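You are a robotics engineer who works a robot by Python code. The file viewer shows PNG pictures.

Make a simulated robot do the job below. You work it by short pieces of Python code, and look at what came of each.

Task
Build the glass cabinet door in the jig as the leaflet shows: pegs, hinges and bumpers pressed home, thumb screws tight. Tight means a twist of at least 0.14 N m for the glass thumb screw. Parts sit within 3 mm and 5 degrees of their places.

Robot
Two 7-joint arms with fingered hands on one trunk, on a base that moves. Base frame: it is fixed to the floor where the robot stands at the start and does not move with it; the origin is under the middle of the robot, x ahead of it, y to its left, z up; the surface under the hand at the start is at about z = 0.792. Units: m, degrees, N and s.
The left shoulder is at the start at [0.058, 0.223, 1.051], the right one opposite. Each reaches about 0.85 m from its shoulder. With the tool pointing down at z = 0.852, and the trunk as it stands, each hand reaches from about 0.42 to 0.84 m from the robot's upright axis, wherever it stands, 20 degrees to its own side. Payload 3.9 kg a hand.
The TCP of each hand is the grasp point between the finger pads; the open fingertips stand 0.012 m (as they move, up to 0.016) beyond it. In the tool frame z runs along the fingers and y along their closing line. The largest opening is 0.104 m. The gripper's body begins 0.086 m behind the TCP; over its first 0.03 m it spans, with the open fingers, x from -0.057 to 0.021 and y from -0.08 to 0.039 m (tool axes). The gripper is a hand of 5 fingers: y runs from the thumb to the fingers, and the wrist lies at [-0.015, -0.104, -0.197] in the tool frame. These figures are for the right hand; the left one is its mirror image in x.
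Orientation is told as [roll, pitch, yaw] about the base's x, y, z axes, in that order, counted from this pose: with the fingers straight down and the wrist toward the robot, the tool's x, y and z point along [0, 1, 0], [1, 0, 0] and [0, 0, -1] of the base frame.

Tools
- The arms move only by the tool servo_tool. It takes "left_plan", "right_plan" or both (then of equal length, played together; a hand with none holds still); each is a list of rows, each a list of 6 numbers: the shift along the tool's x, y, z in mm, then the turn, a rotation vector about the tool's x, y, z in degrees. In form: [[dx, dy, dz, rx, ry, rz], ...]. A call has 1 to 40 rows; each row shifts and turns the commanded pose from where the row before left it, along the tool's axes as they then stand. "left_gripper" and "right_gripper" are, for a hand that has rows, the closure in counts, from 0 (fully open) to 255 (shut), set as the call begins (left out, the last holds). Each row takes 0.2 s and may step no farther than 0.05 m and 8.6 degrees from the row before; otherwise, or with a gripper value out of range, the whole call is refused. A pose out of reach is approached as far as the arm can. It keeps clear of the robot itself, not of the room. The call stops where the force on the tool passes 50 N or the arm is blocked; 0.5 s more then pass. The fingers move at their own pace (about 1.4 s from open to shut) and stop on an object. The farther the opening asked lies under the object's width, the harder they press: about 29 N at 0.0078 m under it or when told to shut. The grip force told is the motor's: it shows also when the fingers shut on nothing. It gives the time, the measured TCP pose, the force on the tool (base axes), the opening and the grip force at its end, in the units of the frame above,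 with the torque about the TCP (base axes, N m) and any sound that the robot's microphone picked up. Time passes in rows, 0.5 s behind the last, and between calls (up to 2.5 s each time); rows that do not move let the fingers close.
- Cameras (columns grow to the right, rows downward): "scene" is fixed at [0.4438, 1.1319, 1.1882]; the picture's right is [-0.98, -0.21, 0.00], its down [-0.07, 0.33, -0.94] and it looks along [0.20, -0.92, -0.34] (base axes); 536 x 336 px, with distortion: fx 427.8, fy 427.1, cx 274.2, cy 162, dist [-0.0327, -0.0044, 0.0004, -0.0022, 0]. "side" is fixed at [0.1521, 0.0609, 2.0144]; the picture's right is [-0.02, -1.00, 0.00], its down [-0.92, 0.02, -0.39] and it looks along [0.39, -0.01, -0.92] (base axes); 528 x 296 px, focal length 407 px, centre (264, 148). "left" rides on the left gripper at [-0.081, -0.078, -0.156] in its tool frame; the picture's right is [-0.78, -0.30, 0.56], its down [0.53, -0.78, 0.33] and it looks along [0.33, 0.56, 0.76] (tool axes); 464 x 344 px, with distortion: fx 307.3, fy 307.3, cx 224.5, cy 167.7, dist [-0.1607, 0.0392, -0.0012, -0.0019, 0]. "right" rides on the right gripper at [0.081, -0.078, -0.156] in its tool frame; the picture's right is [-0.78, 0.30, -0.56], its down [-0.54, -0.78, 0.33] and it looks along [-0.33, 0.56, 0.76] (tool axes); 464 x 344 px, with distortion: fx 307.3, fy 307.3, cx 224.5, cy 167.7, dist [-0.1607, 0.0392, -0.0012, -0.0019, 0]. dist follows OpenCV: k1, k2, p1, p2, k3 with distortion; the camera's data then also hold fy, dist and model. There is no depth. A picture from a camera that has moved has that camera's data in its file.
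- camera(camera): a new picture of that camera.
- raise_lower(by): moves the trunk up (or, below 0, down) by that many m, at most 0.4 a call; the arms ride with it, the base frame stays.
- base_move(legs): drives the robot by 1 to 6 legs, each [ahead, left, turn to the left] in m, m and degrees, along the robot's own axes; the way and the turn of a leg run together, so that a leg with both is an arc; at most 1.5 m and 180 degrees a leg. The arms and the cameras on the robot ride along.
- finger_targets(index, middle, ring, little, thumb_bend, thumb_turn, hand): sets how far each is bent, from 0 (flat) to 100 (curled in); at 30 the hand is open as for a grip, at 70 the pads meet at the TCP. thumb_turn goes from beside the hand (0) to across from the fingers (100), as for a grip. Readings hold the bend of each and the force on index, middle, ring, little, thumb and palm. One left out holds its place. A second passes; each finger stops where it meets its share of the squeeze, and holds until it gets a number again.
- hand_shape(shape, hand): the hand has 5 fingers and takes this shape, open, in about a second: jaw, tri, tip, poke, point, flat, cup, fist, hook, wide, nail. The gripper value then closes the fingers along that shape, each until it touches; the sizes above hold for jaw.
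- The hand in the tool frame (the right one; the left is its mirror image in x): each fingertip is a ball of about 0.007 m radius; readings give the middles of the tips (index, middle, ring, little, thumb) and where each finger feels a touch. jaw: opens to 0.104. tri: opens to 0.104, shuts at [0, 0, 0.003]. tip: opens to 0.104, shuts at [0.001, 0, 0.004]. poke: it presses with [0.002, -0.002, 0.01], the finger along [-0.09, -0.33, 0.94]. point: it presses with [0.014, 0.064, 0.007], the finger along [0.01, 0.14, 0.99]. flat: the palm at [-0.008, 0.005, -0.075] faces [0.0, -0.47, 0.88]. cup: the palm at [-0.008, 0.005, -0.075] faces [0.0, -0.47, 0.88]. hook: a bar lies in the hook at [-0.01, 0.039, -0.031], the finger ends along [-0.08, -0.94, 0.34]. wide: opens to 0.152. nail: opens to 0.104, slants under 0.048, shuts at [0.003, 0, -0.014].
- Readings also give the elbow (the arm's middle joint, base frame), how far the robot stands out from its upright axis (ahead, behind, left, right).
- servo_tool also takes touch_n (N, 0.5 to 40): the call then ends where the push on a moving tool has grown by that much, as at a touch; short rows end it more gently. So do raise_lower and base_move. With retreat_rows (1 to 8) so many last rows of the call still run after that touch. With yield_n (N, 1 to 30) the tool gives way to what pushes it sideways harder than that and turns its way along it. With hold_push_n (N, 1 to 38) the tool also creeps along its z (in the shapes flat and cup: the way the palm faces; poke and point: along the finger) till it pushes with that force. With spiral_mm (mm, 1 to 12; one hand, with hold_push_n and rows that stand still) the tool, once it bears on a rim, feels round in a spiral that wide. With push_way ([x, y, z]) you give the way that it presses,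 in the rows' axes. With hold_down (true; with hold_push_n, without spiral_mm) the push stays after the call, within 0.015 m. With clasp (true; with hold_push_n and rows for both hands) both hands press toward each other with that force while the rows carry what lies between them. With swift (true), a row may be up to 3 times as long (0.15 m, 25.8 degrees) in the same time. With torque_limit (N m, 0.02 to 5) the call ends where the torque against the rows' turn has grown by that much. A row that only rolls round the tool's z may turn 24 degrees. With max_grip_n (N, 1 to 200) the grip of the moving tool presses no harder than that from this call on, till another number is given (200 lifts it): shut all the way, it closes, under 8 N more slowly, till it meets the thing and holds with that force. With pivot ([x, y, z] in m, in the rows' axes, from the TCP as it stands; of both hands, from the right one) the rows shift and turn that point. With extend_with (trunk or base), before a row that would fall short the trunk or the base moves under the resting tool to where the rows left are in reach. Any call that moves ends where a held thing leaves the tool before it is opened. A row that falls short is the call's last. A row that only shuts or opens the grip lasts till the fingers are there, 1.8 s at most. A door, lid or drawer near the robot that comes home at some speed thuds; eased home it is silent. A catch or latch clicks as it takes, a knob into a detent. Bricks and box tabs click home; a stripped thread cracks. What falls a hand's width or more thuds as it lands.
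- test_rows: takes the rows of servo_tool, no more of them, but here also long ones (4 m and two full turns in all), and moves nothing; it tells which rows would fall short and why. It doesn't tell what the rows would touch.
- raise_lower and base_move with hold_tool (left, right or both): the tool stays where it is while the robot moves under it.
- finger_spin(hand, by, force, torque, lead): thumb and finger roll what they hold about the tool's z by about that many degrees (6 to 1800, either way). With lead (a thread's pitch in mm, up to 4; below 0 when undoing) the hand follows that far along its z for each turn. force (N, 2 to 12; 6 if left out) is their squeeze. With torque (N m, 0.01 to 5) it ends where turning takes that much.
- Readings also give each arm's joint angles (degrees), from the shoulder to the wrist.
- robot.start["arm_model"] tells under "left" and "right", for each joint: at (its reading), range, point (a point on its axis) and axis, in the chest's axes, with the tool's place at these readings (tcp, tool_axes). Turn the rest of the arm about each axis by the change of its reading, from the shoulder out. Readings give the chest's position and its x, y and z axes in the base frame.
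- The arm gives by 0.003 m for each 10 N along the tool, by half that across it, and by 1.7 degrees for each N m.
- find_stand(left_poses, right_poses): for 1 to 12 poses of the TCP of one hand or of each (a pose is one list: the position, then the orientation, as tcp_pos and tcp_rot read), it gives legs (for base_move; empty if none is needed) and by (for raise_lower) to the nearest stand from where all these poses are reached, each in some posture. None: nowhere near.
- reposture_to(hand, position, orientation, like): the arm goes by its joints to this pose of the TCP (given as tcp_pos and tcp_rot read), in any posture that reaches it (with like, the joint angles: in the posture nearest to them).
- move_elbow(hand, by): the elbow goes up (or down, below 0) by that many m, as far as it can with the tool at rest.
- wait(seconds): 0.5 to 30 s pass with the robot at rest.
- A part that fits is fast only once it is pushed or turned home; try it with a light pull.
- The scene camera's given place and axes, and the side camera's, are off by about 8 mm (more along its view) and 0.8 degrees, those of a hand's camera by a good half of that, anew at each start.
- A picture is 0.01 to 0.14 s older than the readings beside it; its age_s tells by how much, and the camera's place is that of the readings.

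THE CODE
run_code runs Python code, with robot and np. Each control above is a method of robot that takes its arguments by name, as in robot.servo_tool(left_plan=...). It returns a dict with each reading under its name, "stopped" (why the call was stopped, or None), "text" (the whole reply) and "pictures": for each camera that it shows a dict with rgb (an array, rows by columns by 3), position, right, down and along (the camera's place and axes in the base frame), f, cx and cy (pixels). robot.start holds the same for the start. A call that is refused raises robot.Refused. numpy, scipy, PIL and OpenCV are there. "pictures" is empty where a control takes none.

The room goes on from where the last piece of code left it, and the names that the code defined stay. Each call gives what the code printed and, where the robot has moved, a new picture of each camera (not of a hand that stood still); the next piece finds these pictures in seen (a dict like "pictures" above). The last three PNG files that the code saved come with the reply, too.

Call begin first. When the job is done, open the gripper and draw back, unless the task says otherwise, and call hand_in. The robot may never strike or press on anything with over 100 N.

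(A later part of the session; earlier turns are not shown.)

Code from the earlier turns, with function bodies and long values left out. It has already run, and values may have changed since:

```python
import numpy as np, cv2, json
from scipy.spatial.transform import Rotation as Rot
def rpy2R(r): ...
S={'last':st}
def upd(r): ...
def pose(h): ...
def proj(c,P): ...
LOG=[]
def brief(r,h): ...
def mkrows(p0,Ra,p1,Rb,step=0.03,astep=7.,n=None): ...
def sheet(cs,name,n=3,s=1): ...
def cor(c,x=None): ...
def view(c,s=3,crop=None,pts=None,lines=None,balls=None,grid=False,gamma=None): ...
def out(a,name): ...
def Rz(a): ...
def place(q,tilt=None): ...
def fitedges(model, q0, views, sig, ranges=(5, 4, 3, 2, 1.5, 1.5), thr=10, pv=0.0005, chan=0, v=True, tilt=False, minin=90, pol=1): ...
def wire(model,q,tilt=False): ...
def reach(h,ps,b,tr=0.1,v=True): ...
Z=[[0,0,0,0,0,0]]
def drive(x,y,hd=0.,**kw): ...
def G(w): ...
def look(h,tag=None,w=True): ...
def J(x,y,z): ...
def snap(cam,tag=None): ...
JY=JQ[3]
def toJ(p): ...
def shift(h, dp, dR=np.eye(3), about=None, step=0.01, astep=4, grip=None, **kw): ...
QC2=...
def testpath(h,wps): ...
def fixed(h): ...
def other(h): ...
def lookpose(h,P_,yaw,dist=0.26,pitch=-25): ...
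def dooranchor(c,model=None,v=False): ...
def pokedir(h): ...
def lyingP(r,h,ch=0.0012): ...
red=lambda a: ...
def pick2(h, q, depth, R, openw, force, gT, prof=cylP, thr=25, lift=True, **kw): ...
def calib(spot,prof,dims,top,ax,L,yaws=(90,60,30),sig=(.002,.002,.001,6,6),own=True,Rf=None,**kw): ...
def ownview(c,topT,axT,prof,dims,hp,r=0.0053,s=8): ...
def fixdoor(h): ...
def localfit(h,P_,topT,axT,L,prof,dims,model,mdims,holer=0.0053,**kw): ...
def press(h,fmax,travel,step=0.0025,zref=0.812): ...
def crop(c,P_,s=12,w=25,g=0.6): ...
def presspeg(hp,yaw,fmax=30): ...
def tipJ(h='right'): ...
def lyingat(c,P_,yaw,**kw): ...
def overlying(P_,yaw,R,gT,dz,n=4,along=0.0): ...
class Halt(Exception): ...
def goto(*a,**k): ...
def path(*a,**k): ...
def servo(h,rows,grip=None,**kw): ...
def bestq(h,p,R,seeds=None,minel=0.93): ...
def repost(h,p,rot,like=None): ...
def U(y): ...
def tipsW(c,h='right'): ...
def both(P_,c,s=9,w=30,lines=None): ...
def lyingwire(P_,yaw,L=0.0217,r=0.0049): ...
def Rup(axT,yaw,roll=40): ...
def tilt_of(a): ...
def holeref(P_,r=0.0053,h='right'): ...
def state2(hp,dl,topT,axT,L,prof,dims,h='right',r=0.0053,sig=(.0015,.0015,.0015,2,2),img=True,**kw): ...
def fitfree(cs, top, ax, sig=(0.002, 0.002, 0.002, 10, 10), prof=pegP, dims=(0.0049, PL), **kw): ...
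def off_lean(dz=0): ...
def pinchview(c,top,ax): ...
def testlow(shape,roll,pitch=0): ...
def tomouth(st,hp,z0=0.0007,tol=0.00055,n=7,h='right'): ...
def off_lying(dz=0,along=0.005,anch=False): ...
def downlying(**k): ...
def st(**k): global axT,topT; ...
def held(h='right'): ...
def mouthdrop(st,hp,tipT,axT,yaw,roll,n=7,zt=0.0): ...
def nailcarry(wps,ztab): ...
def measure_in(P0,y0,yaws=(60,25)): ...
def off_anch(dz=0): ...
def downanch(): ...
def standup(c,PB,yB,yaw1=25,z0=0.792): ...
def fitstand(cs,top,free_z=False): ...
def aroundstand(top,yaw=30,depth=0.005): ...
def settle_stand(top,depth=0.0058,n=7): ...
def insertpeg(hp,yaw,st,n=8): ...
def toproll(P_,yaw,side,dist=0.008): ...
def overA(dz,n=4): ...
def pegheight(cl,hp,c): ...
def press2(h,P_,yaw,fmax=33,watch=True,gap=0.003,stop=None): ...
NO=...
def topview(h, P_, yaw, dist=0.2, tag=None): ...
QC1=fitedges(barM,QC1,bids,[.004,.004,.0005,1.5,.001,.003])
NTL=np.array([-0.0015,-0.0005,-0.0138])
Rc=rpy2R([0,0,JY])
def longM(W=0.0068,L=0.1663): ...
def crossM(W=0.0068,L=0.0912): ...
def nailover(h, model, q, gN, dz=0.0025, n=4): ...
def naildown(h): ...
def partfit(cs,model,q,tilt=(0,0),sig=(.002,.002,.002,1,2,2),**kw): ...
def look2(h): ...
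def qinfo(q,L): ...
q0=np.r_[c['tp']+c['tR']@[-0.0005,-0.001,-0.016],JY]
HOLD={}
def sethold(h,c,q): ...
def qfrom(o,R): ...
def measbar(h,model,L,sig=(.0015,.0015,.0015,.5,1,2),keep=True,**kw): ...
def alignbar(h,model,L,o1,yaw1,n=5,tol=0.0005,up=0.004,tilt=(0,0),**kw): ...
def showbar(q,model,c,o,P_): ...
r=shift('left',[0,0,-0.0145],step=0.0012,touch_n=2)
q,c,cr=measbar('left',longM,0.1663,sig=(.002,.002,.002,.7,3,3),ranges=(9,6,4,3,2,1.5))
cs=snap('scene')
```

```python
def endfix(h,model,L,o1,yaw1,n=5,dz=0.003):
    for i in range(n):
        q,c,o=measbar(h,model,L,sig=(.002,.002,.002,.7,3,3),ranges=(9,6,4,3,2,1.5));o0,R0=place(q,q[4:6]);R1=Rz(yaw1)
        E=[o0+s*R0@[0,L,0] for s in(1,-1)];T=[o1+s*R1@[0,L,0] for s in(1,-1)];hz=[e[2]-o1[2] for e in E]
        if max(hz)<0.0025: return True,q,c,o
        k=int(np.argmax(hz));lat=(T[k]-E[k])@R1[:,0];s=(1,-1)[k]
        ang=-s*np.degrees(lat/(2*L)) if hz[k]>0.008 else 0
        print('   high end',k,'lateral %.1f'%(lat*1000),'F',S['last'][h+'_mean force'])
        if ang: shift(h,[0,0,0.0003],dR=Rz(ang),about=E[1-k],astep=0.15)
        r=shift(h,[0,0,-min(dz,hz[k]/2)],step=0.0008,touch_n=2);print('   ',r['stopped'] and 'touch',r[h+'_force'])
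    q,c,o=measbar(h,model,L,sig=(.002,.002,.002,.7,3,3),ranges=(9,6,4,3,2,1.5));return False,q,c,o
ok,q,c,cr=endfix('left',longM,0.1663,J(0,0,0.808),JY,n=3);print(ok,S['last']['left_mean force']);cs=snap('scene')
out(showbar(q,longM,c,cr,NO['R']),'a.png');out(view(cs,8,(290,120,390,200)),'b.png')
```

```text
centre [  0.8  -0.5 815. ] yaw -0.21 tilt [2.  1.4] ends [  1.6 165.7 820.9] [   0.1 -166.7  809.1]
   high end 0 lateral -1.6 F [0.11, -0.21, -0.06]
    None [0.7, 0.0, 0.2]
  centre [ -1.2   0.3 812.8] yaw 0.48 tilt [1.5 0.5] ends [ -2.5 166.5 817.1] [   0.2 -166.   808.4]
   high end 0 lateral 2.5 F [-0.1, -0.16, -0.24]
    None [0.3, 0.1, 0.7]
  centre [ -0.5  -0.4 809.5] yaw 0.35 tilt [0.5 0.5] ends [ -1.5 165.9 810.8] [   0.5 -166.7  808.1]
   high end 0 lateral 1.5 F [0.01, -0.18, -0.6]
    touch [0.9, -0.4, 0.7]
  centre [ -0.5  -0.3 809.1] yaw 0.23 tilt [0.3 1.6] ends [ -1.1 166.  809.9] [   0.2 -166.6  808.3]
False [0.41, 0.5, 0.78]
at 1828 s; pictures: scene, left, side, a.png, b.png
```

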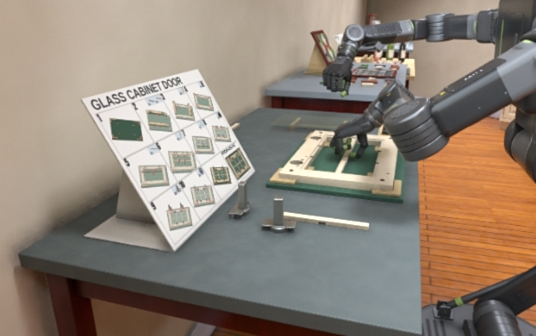

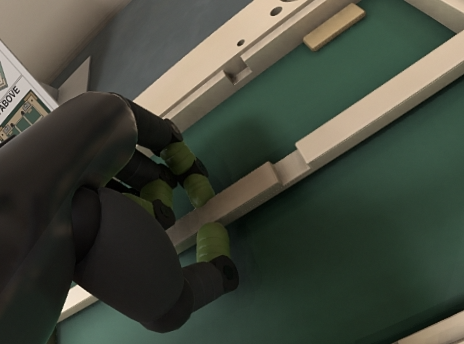

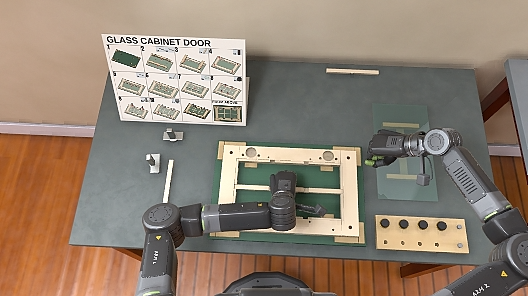

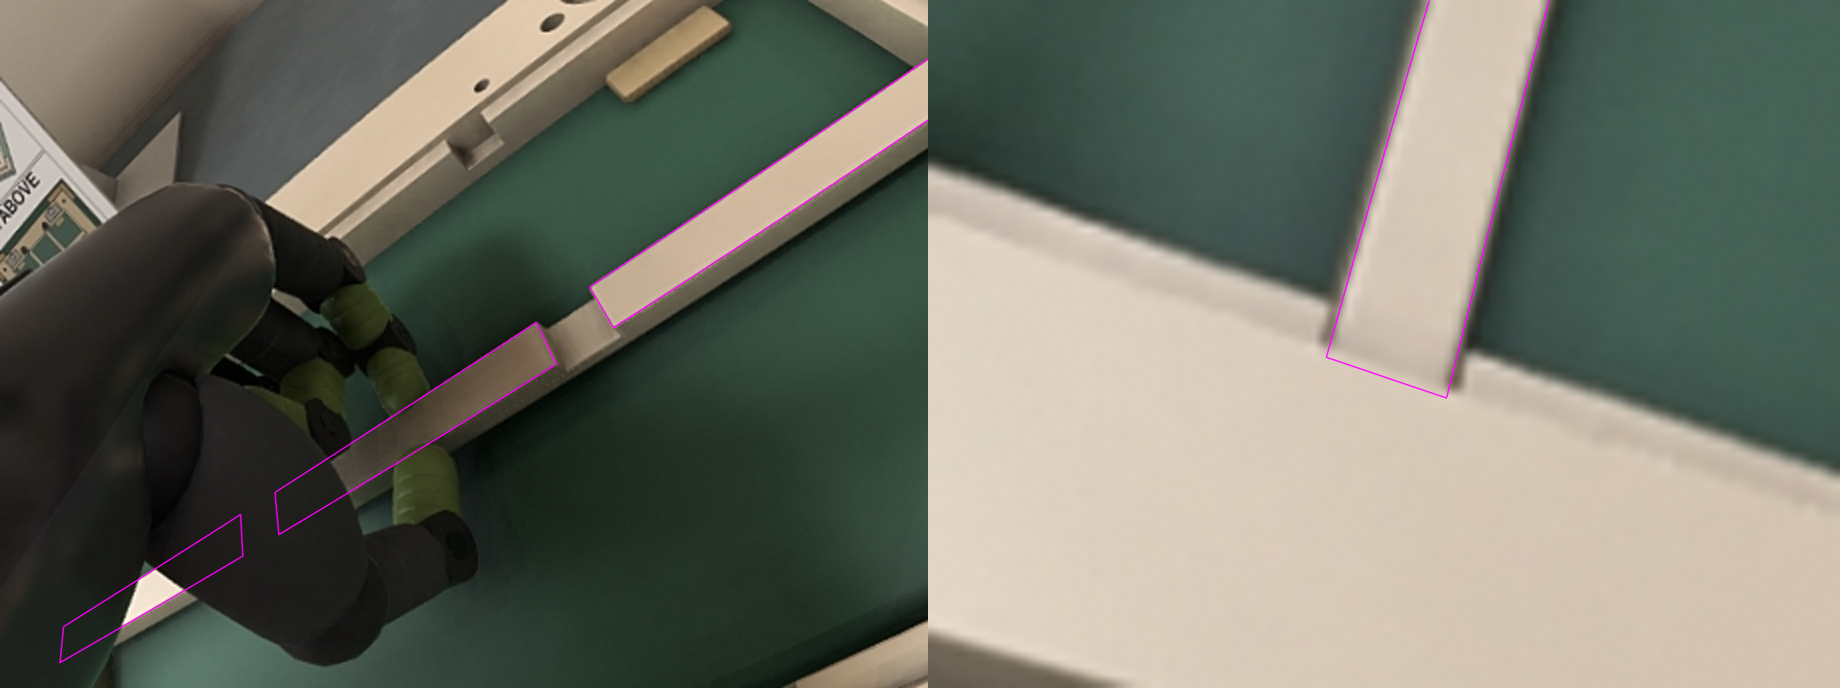

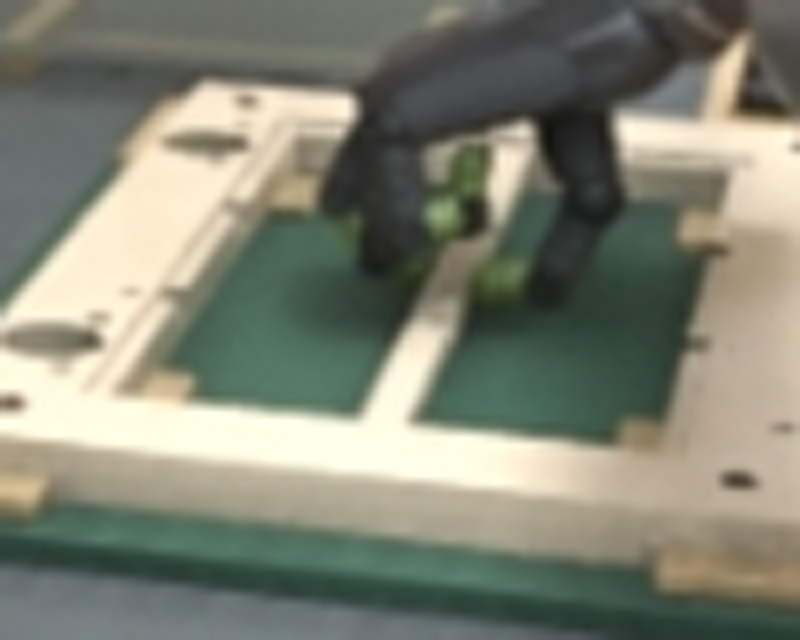

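```python
servo('left',Z*3,G(0.026));shift('left',[0,0,0.03],step=0.006)
c,cr=look2('left');q=partfit([c,cr],longM,np.r_[J(0,0,0.808),JY],minin=60);qinfo(q,0.1663)
psiC=QC1[3]-180;Rb=rpy2R([0,0,psiC])
gC=NTL+[0.018,0,0]   # the bar's middle lies 18 mm toward the little finger
path('left',[(np.array([0.52,0.0,0.87]),Rc),(np.array([0.50,0.2,0.87]),rpy2R([0,0,-55])),(QC1[:3]+[0,0,0.08]-Rb@gC,Rb),(QC1[:3]+[0,0,0.03]-Rb@gC,Rb)],astep=6)
Rc2=rpy2R([0,0,JY-90]);PX1=J(0,0.0533,0.808)
WC=[(QC1[:3]+[0,0,0.06]-Rb@gC,Rb),(PX1+[0,0,0.04]-Rc2@gC,Rc2),(PX1+[0,0,-0.003]-Rc2@gC,Rc2)]
print(S['last']['left_joint angles'],S['last']['left_elbow'],testpath('left',WC)[:200])
c,qq=nailover('left',crossM,QC1,gC)
naildown('left');c=look('left')
out(view(c,2,lines=wire(crossM,qq),balls=[(x,0.007) for x in tipsW(c,'left')]),'a.png')
```

```text
centre [ -0.1  -0.3 808.9] yaw 0.14 tilt [0.1 1.3] ends [ -0.5 166.  809.2] [   0.3 -166.6  808.5]
left pos [0.5184, 0.3585, 0.8063] rot [-0.2, 0.3, -93.9] F [0.7, -0.5, 0.3] T [-0.02, -0.02, 0.0] w 0.0264 gf 0.1 ff [0.0, 0.1, 0.1, 0.1, 0.0, 0.0] stopped None {}
[62.0, 60.2, -71.4, 82.8, 113.2, -71.4, -82.6] [0.2577, 0.55, 1.065] every row is in reach
left fingertips at the last pose, as now bent (base frame): [[0.504, 0.016, 0.808], [0.516, 0.039, 0.841], [0.532, 0.041, 0.849], [0.544, 0.042, 0.856], [0.507, 0.056, 0.809]]
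  off [ 2.6 -1.  28. ] yaw -0.1
  off [-0.7 -1.5  1.9] yaw -0.2
  off [-1.  -0.   0.3] yaw -0.22
  off [-0.3 -0.7 -1. ] yaw -0.18
  down [0.5222, 0.3596, 0.773] [-0.09, 0.1, 1.76] [2.3, 0.1, 0.0, 0.0, 0.0, 0.0] [[-0.0063, 0.0161, -0.0068], None, None, None, None]
at 1852 s; pictures: scene, left, side, a.png
```

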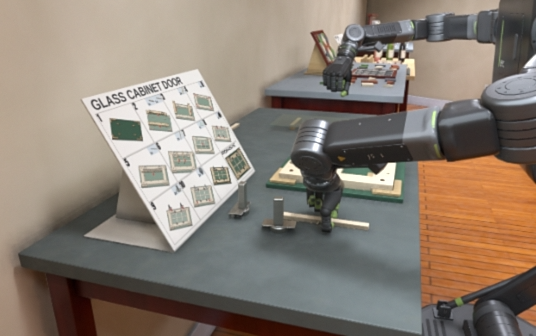

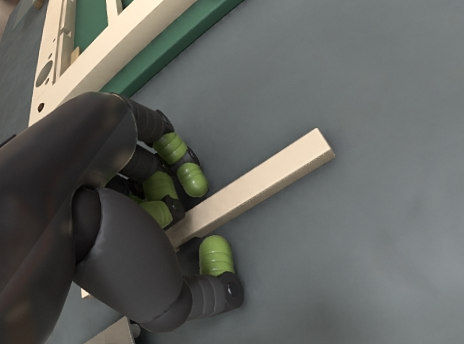

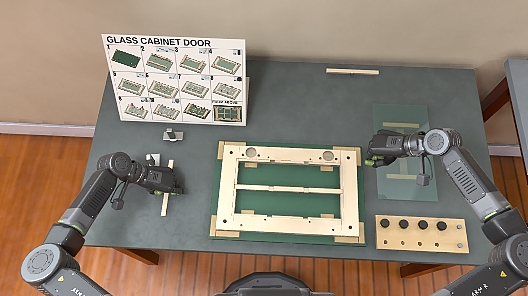

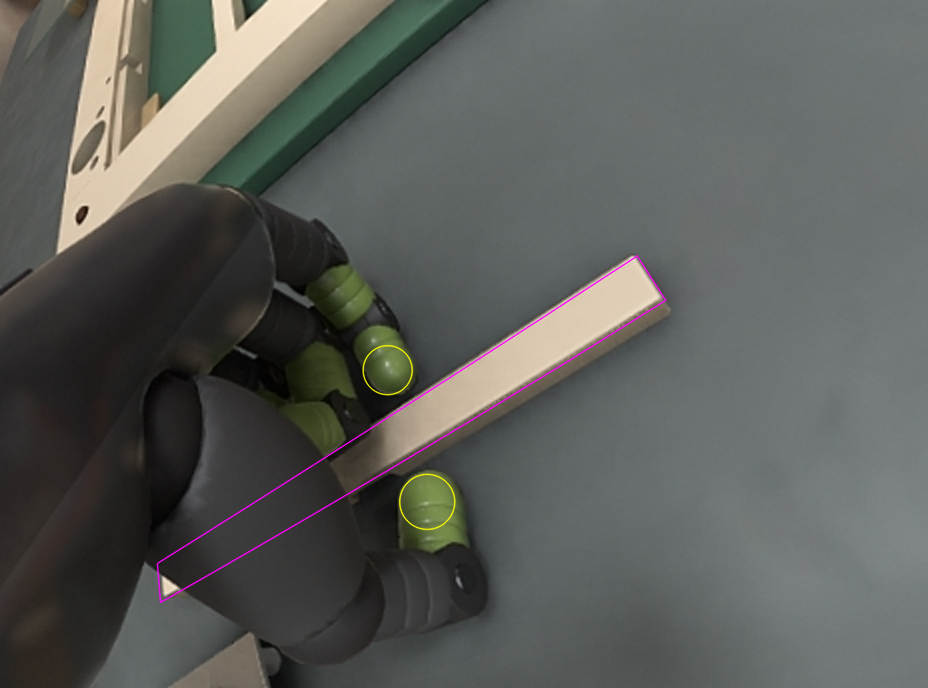

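```python
r=servo('left',Z*6,255,max_grip_n=10);print(r['left_finger forces'])
r=shift('left',[0,0,0.015],step=0.0025);print(r['left_finger forces'],r.get('left_touch'))
if not held('left'): raise Halt('no hold')
c=look('left');q=partfit([c],crossM,QC1[:4]+[0,0,0.0125,0],tilt=(0,-5),sig=(.002,.002,.002,1,4,4),ranges=(9,6,4,3,2,1.5));print(q);sethold('left',c,q)
a0=view(c,2,lines=wire(crossM,q,True))
path('left',[(np.array([0.52,0.35,0.845]),Rb),(PX1+[0,0,0.04]-Rc2@gC,Rc2)],step=0.015)
RV=lookpose('right',J(0.04,0.04,0.81),80,0.28,-8);print(RV[0])
goto('right',RV[0]+[0,-0.02,0.02],RV[1],v=False);goto('right',RV[0],RV[1]);cr=fixdoor('right')
q,c,cr=measbar('left',crossM,0.0912,sig=(.003,.003,.003,1,4,4),ranges=(9,6,4,3,2,1.5))
out(a0,'a.png');out(np.hstack([view(x,2,lines=wire(crossM,q,True)) for x in(c,cr)]),'b.png')
```

```text
[10.7, 0.0, 0.0, 0.0, 9.6, 0.0]
[8.4, 0.1, 0.0, 0.0, 8.9, 0.0] [[-0.0017, 0.0058, -0.0117], None, None, None, [-0.0019, -0.0075, -0.0141]]
[ 0.5379  0.3599  0.8029 86.7955  0.3224 -6.9183]
left pos [0.5048, 0.0333, 0.8337] rot [-0.1, -0.2, -94.4] F [0.3, 0.2, -0.5] T [0.02, 0.04, 0.05] w 0.0089 gf 10.2 ff [9.0, 0.0, 0.0, 0.1, 9.1, 0.0] stopped None {}
[ 0.6365 -0.0734  0.895 ]
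right pos [0.6354, -0.0726, 0.8932] rot [0.0, -8.1, 79.9] F [0.4, -0.1, 0.6] T [0.0, -0.01, 0.01] w 0.0003 gf 0.0 ff [0.1, 0.0, 0.0, 0.0, 0.1, 0.1] stopped None {}
  centre [ -1.9  52.4 849.5] yaw 1.84 tilt [ 0.9 -3.6] ends [-93.   49.4 851. ] [ 89.2  55.4 848. ]
at 1866 s; pictures: scene, right, left, side, a.png, b.png
```

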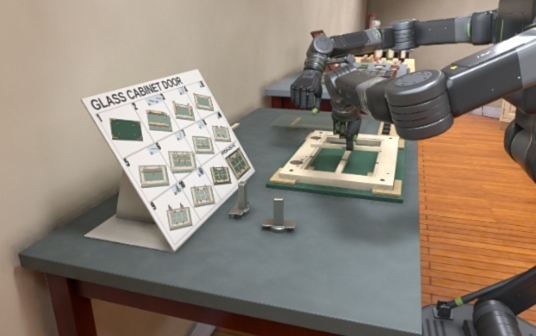

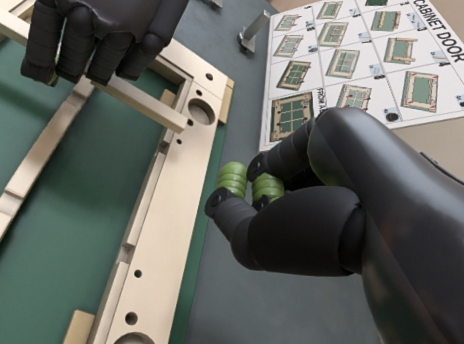

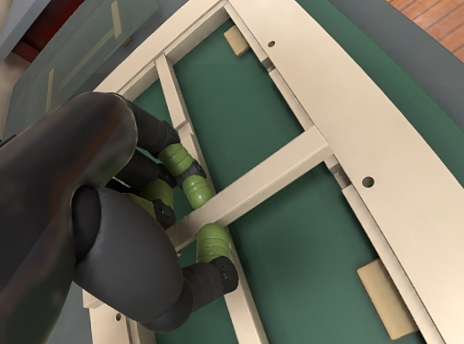

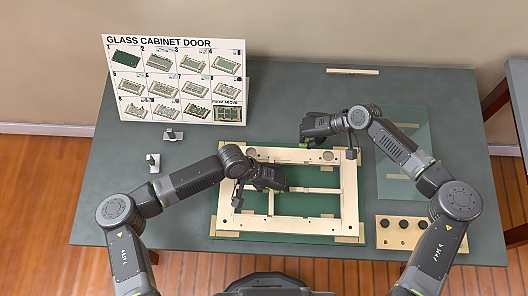

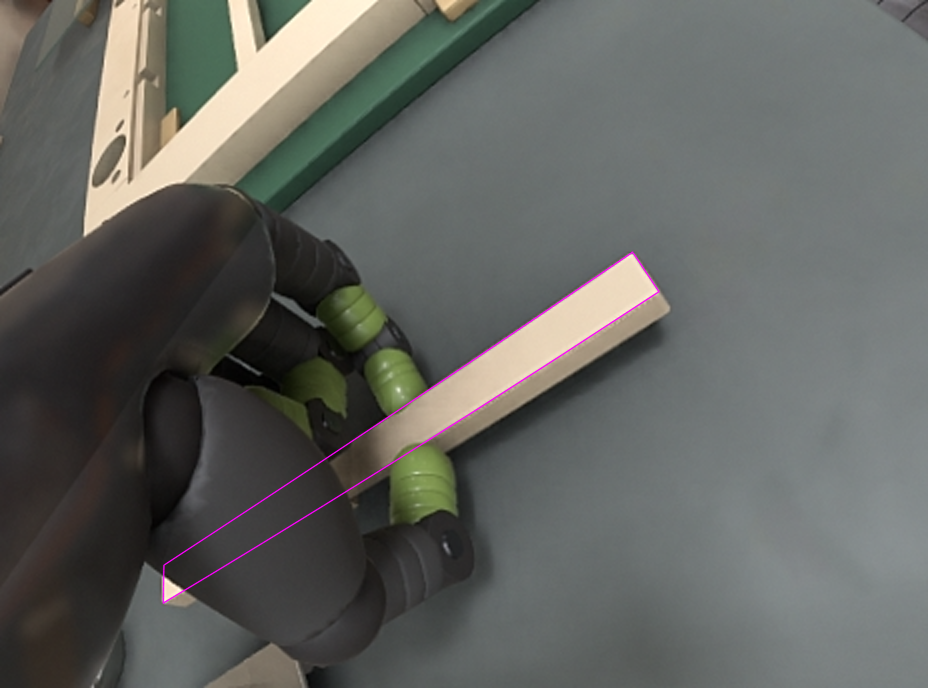

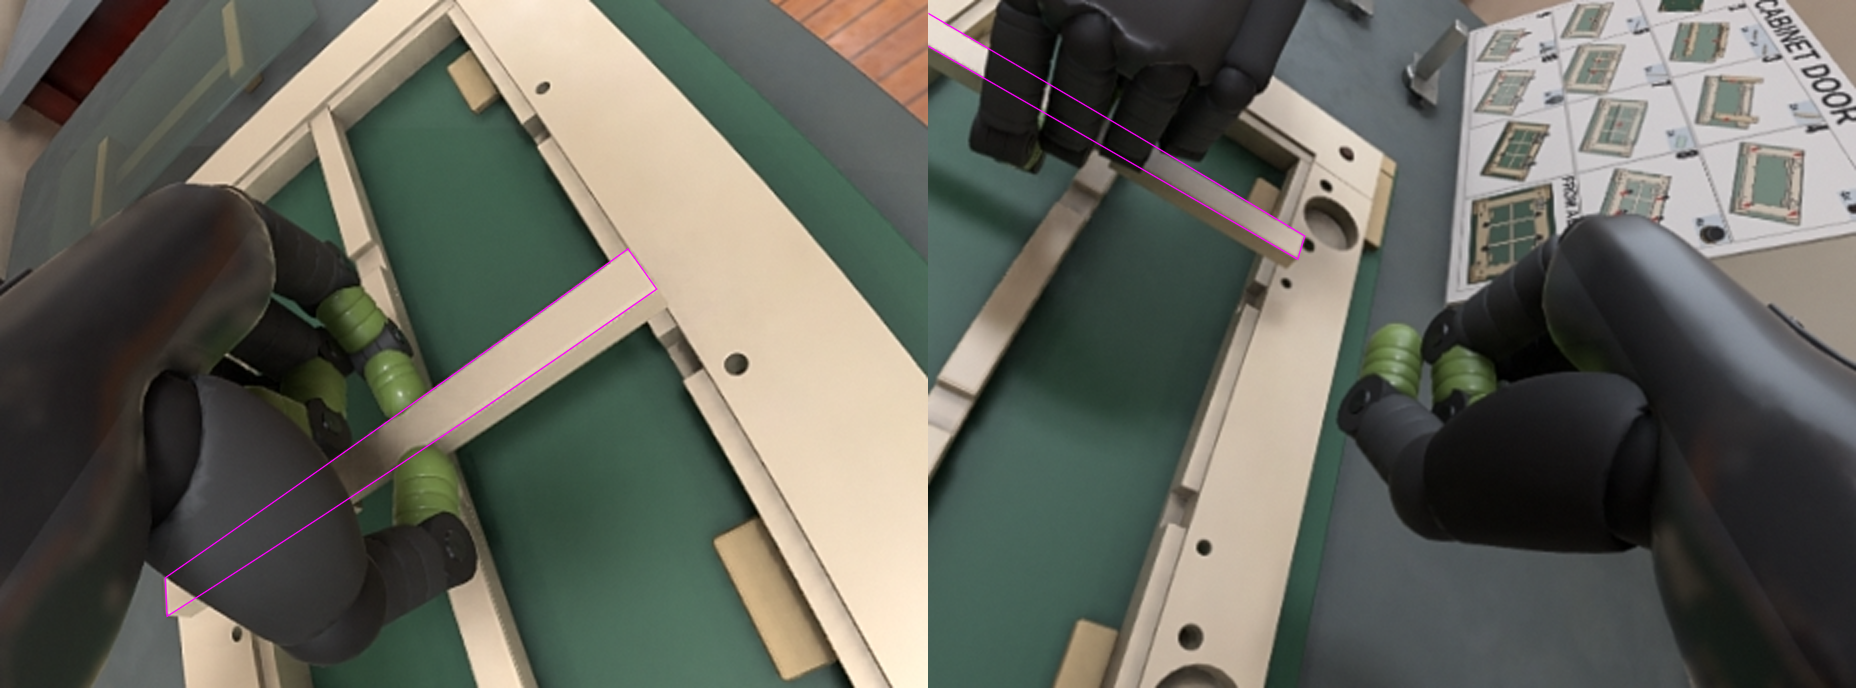

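```python
def notchw(x,y,along='x'):
    s=np.sign(x if along=='x' else y)
    P4=[(s*0.085,y-0.0077),(s*0.092,y-0.0077),(s*0.092,y+0.0077),(s*0.085,y+0.0077)]
    return [np.array([J(a,b,0.808) for a,b in P4])]
q[5]=-5.5;sethold('left',c,q)
q,c,cr=alignbar('left',crossM,0.0912,J(0,0.0533,0.8245),JY+90,n=4)
NW=notchw(-1,0.0533)+notchw(1,0.0533)
def showcross(q,c,o,y,sgn=(-1,1)):
    ims=[]
    for x,s in zip((c,o),sgn):
        uv=proj(cor(x),J(s*0.088,y,0.81)).astype(int);x0=int(np.clip(uv[0]-45,0,464-90));y0=int(np.clip(uv[1]-45,0,344-90))
        ims.append(view(x,8,(x0,y0,x0+90,y0+90),lines=wire(crossM,q,True)+notchw(s,y)))
    return np.hstack(ims)
out(showcross(q,c,cr,0.0533),'a.png')
```

```text
centre [ -1.7  52.5 848.9] yaw 1.09 tilt [ 1.9 -3.4] ends [-92.8  50.6 851.9] [ 89.4  54.4 845.8]
  centre [  0.7  54.4 827.1] yaw -0.24 tilt [0.1 0.2] ends [-90.5  54.8 827.2] [ 91.9  54.  827. ]
  centre [  0.3  51.7 822.1] yaw -1.39 tilt [0.2 0.1] ends [-90.9  53.9 822.4] [ 91.5  49.5 821.7]
  centre [ -0.2  53.6 825.5] yaw -1.38 tilt [ 1.6 -0.7] ends [-91.4  55.7 828.1] [ 90.9  51.4 822.9]
  centre [ -1.5  53.8 824.9] yaw -0.50 tilt [ 0.6 -0.4] ends [-92.6  54.6 825.8] [ 89.7  53.  823.9]
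at 1874 s; pictures: scene, left, side, a.png
```

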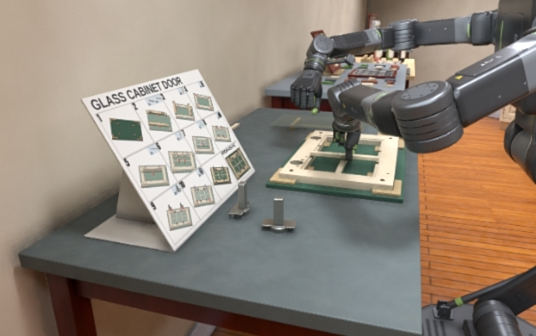

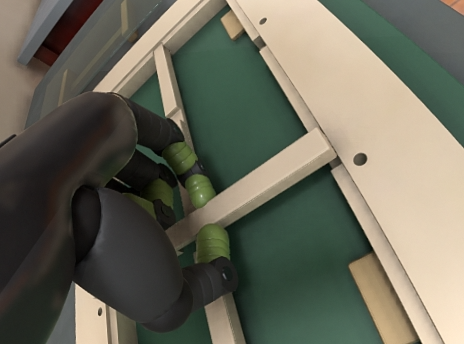

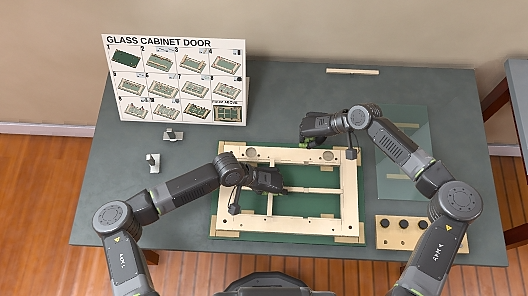

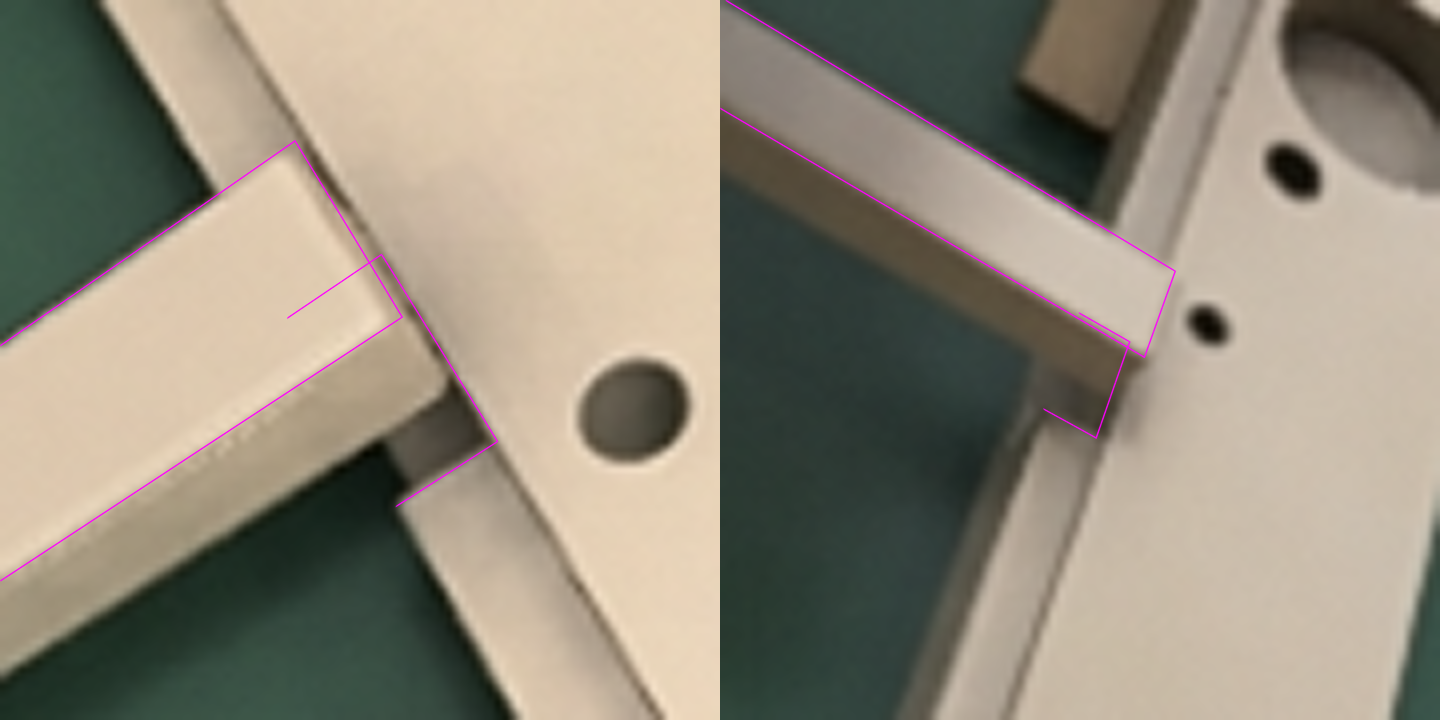

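```python
q,c,cr=alignbar('left',crossM,0.0912,J(0,0.0533,0.8245),JY+90,n=4,tol=0.0006)
r=shift('left',[0,0,-0.0155],step=0.0012,touch_n=2);print(r['stopped'],r['left_force'])
q,c,cr=measbar('left',crossM,0.0912,sig=(.002,.002,.002,1,4,3),ranges=(9,6,4,3,2,1.5))
out(showcross(q,c,cr,0.0533),'a.png')
```

```text
centre [ -1.9  55.4 827.2] yaw 1.05 tilt [ 1.3 -2.8] ends [-93.1  53.7 829.2] [ 89.3  57.2 825.1]
  centre [ -0.   51.9 822.2] yaw 0.72 tilt [-0.5  1.8] ends [-91.2  50.7 821.4] [ 91.2  53.  823.1]
  centre [  0.3  52.7 824.6] yaw 0.07 tilt [-0.5  1.2] ends [-90.8  52.6 823.8] [ 91.5  52.9 825.4]
  centre [ -0.3  54.1 823.9] yaw 0.11 tilt [-0.2  0.7] ends [-91.5  53.9 823.6] [ 90.9  54.2 824.3]
  centre [  0.9  52.7 825.5] yaw 0.10 tilt [-0.   0.3] ends [-90.3  52.5 825.5] [ 92.1  52.8 825.5]
stopped in row 8 (left hand): the force on the tool changed by as much as was asked; the commanded pose now lies on the row's line, as far along as the tool got [0.9, -0.2, -0.1]
  centre [ -0.   53.1 819.1] yaw -0.15 tilt [-1.5 -0.1] ends [-91.2  53.3 816.8] [ 91.2  52.9 821.5]
at 1883 s; pictures: scene, left, side, a.png
```

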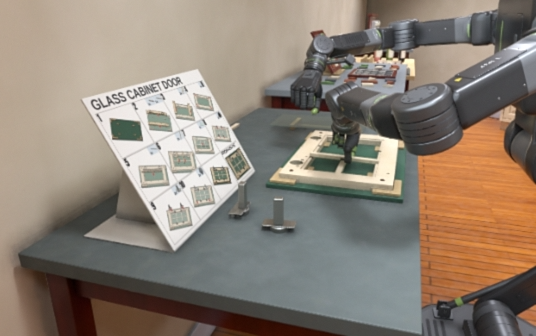

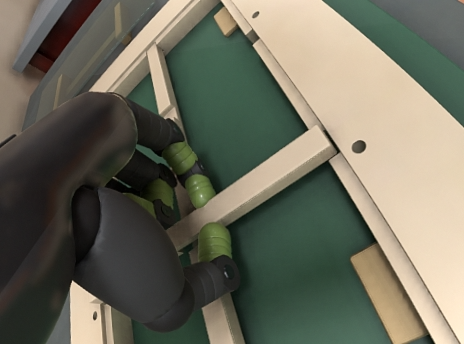

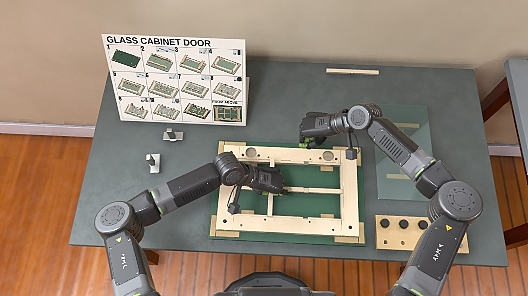

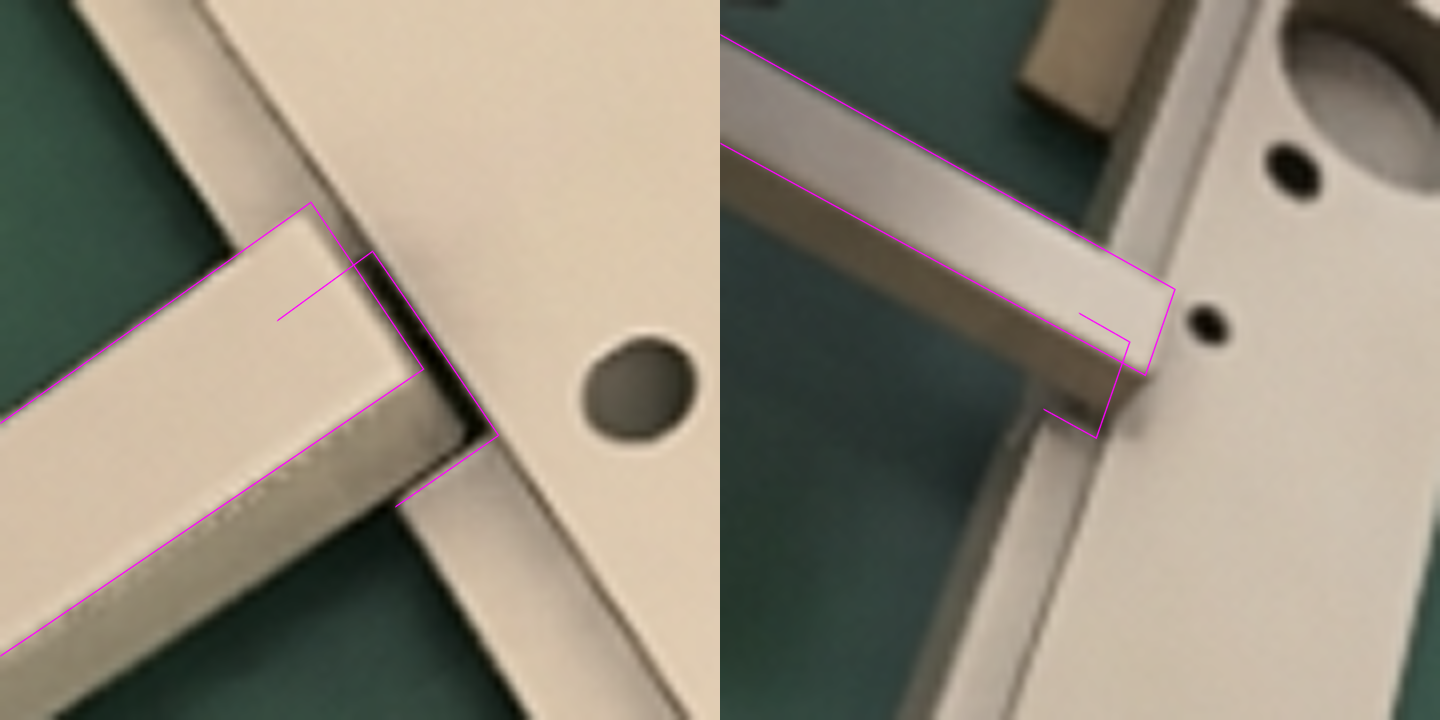

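```python
r=shift('left',Rz(JY)@[-0.0011,0,0],step=0.0006)
for i in range(4):
    r=shift('left',[0,0,-0.003],step=0.001,touch_n=2.5);print(r['stopped'] and 'touch',r['left_force'])
    q,c,cr=measbar('left',crossM,0.0912,sig=(.002,.002,.002,1,4,3),ranges=(9,6,4,3,2,1.5));print(S['last']['left_mean force'])
    if abs(q[4])>3 or q[2]<0.8095 or S['last']['left_mean force'][2]>2: break
out(showcross(q,c,cr,0.0533),'a.png')
```

```text
None [-0.6, 0.2, -0.9]
  centre [ -0.8  53.2 816.4] yaw 0.04 tilt [0.7 0. ] ends [-92.   53.2 817.5] [ 90.4  53.3 815.3]
[0.29, -0.07, -0.04]
None [-0.3, 0.2, 0.6]
  centre [ -0.6  53.6 813. ] yaw -0.02 tilt [-0.   0.1] ends [-91.8  53.6 812.9] [ 90.6  53.5 813. ]
[-0.06, 0.06, 0.24]
None [-0.6, -1.0, 1.1]
  centre [ -1.   53.2 812.9] yaw -0.28 tilt [-1.9 -2.8] ends [-92.2  53.7 809.8] [ 90.1  52.6 815.9]
[-0.5, -0.78, 1.14]
touch [0.1, -0.6, -0.5]
  centre [ -0.7  53.6 810.9] yaw -0.22 tilt [-1.5 -1.8] ends [-91.8  54.  808.6] [ 90.5  53.2 813.3]
[0.18, -0.56, -0.14]
at 1891 s; pictures: scene, left, side, a.png
```

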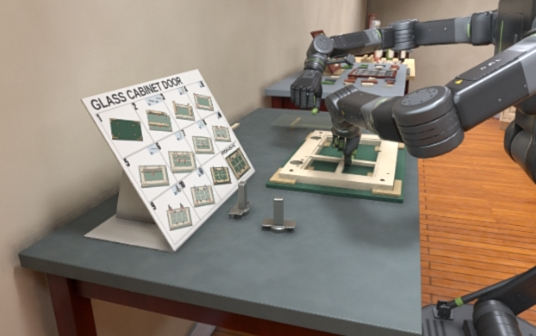

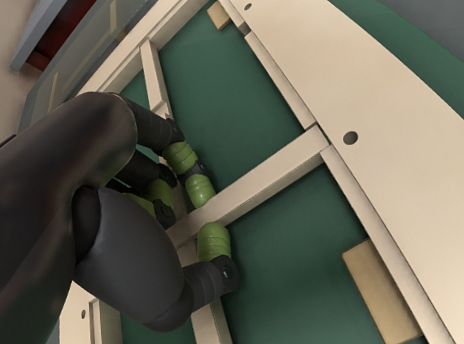

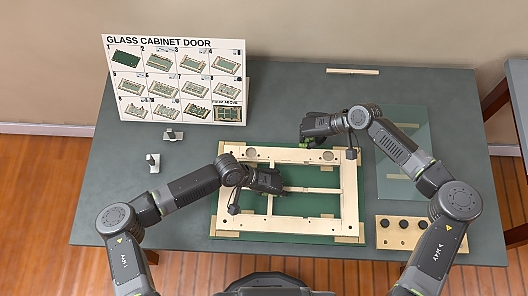

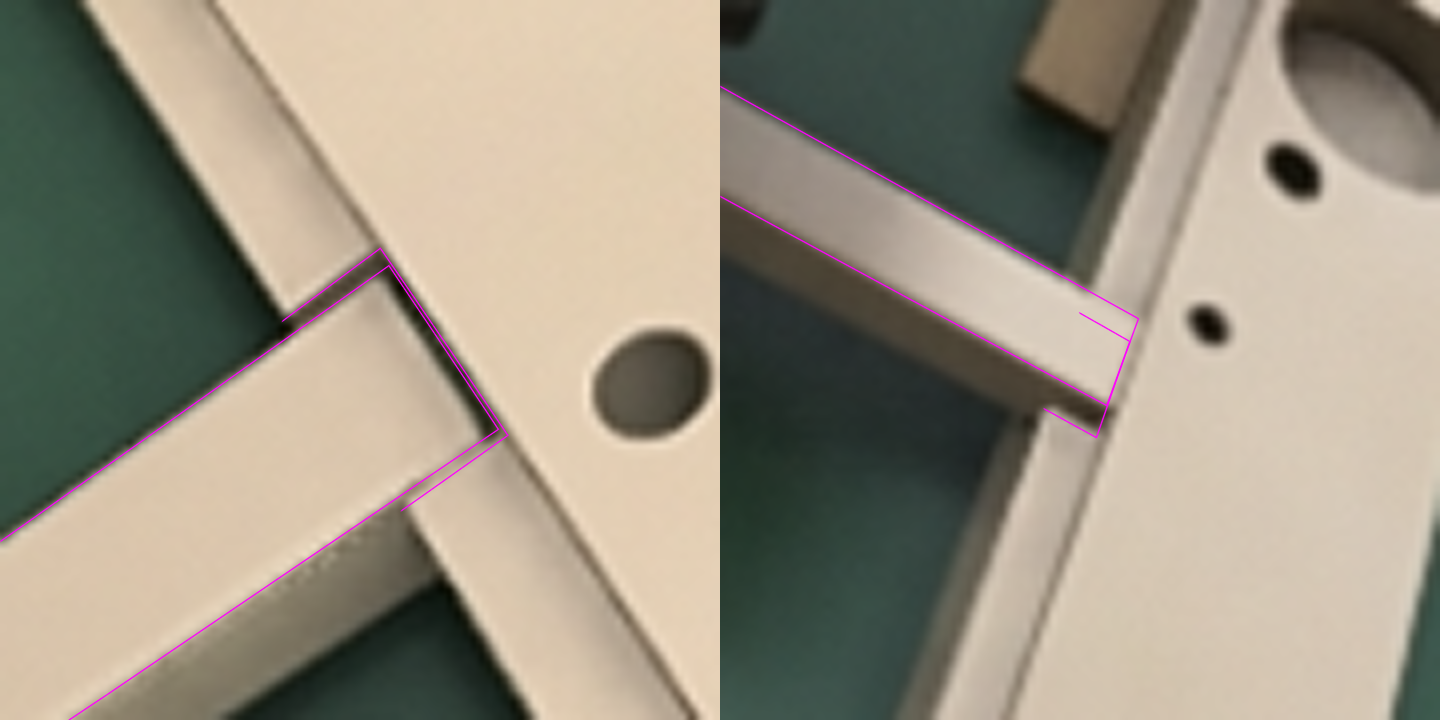

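```python
r=shift('left',[0,0,-0.0025],step=0.0008,touch_n=2.5);print(r['stopped'] and 'touch',r['left_force'])
servo('left',Z*3,G(0.026));shift('left',[0,0,0.03],step=0.006)
goto('left',[0.47,0.13,0.88],[0,0,-90],v=False)
c,cr=look2('left');q=partfit([c,cr],crossM,np.r_[J(0,0.0533,0.808),JY+90],minin=60);qinfo(q,0.0912)
out(np.hstack([view(x,2) for x in(c,cr)]),'a.png')
```

```text
touch [-0.8, 0.0, 0.4]
  centre [ -0.1  53.6 808.2] yaw -0.21 tilt [0.  0.3] ends [-91.3  53.9 808.3] [ 91.1  53.2 808.1]
at 1898 s; pictures: scene, left, side, a.png
```

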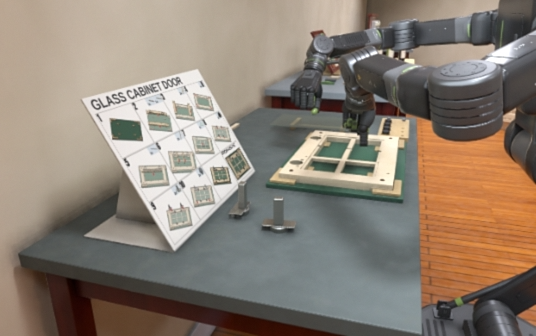

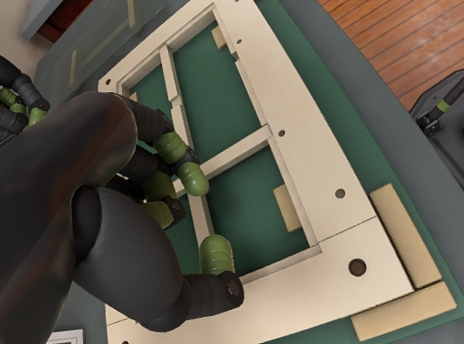

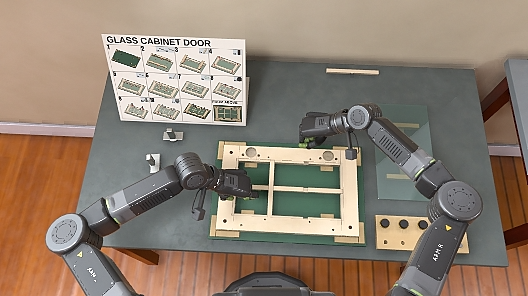

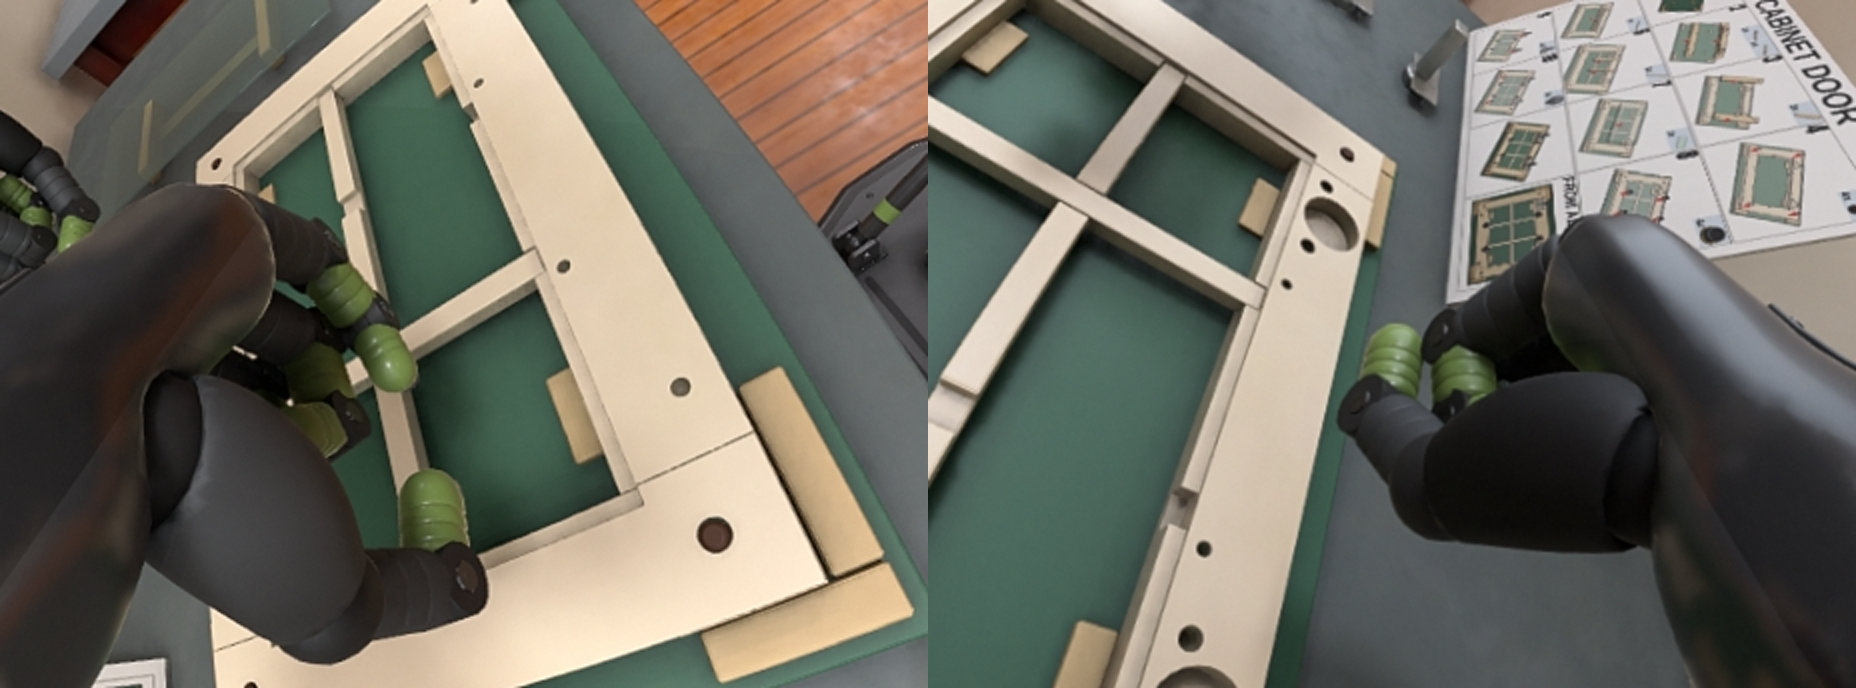

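```python
for b in([0.2,-0.05,0],[0.24,-0.05,0],[0.24,-0.15,0],[0.2,-0.15,0]):
    print(b,reach('right',[[0.95,-0.264,0.775,0,0,-4],[0.90,-0.264,0.775,0,0,-4],[0.95,-0.264,0.80,5,-19,10]],b,v=False))
goto('left',[0.46,0.30,0.96],[0,0,-50],v=False);upd(robot.hand_shape(shape='fist',hand='left'))
goto('right',[0.58,-0.15,0.93],[0,0,30],v=False)
drive(0.22,-0.08)
print(QC2)
wids=[]
for yw,P_ in((10,[0.95,-0.27,0.79]),(45,[0.95,-0.27,0.79])):
    p,R=lookpose('right',P_,yw,0.30,-15);print(p.round(3))
    if p[0]>0.90: p[0]=0.90
    if goto('right',p,R,v=False,soft=True) is None: continue
    c=look('right');wids.append(c['id'])
QC2=fitedges(crossM,QC2[:4],wids,[.004,.004,.0005,1.5])
sheet([view(LOG[i],2,lines=wire(crossM,QC2),grid=20) for i in wids],'a.png',2)
```

```text
[0.2, -0.05, 0] [-18.  41.  35.]
[0.24, -0.05, 0] [35. 52. 55.]
[0.24, -0.15, 0] [28. 40. 45.]
[0.2, -0.15, 0] [-27.  32.  35.]
base [ 0.2214 -0.0781  0.2   ] None {}
[ 0.9501 -0.264   0.79   -4.0609  0.0069  0.0911]
[ 0.865 -0.378  0.879]
[ 0.942 -0.407  0.879]
fit [ 0.9507 -0.2647  0.7901 -4.0635] n [74, 74] med 0.07 offs [0.2 0.1]
at 1911 s; pictures: scene, right, left, side, a.png
```

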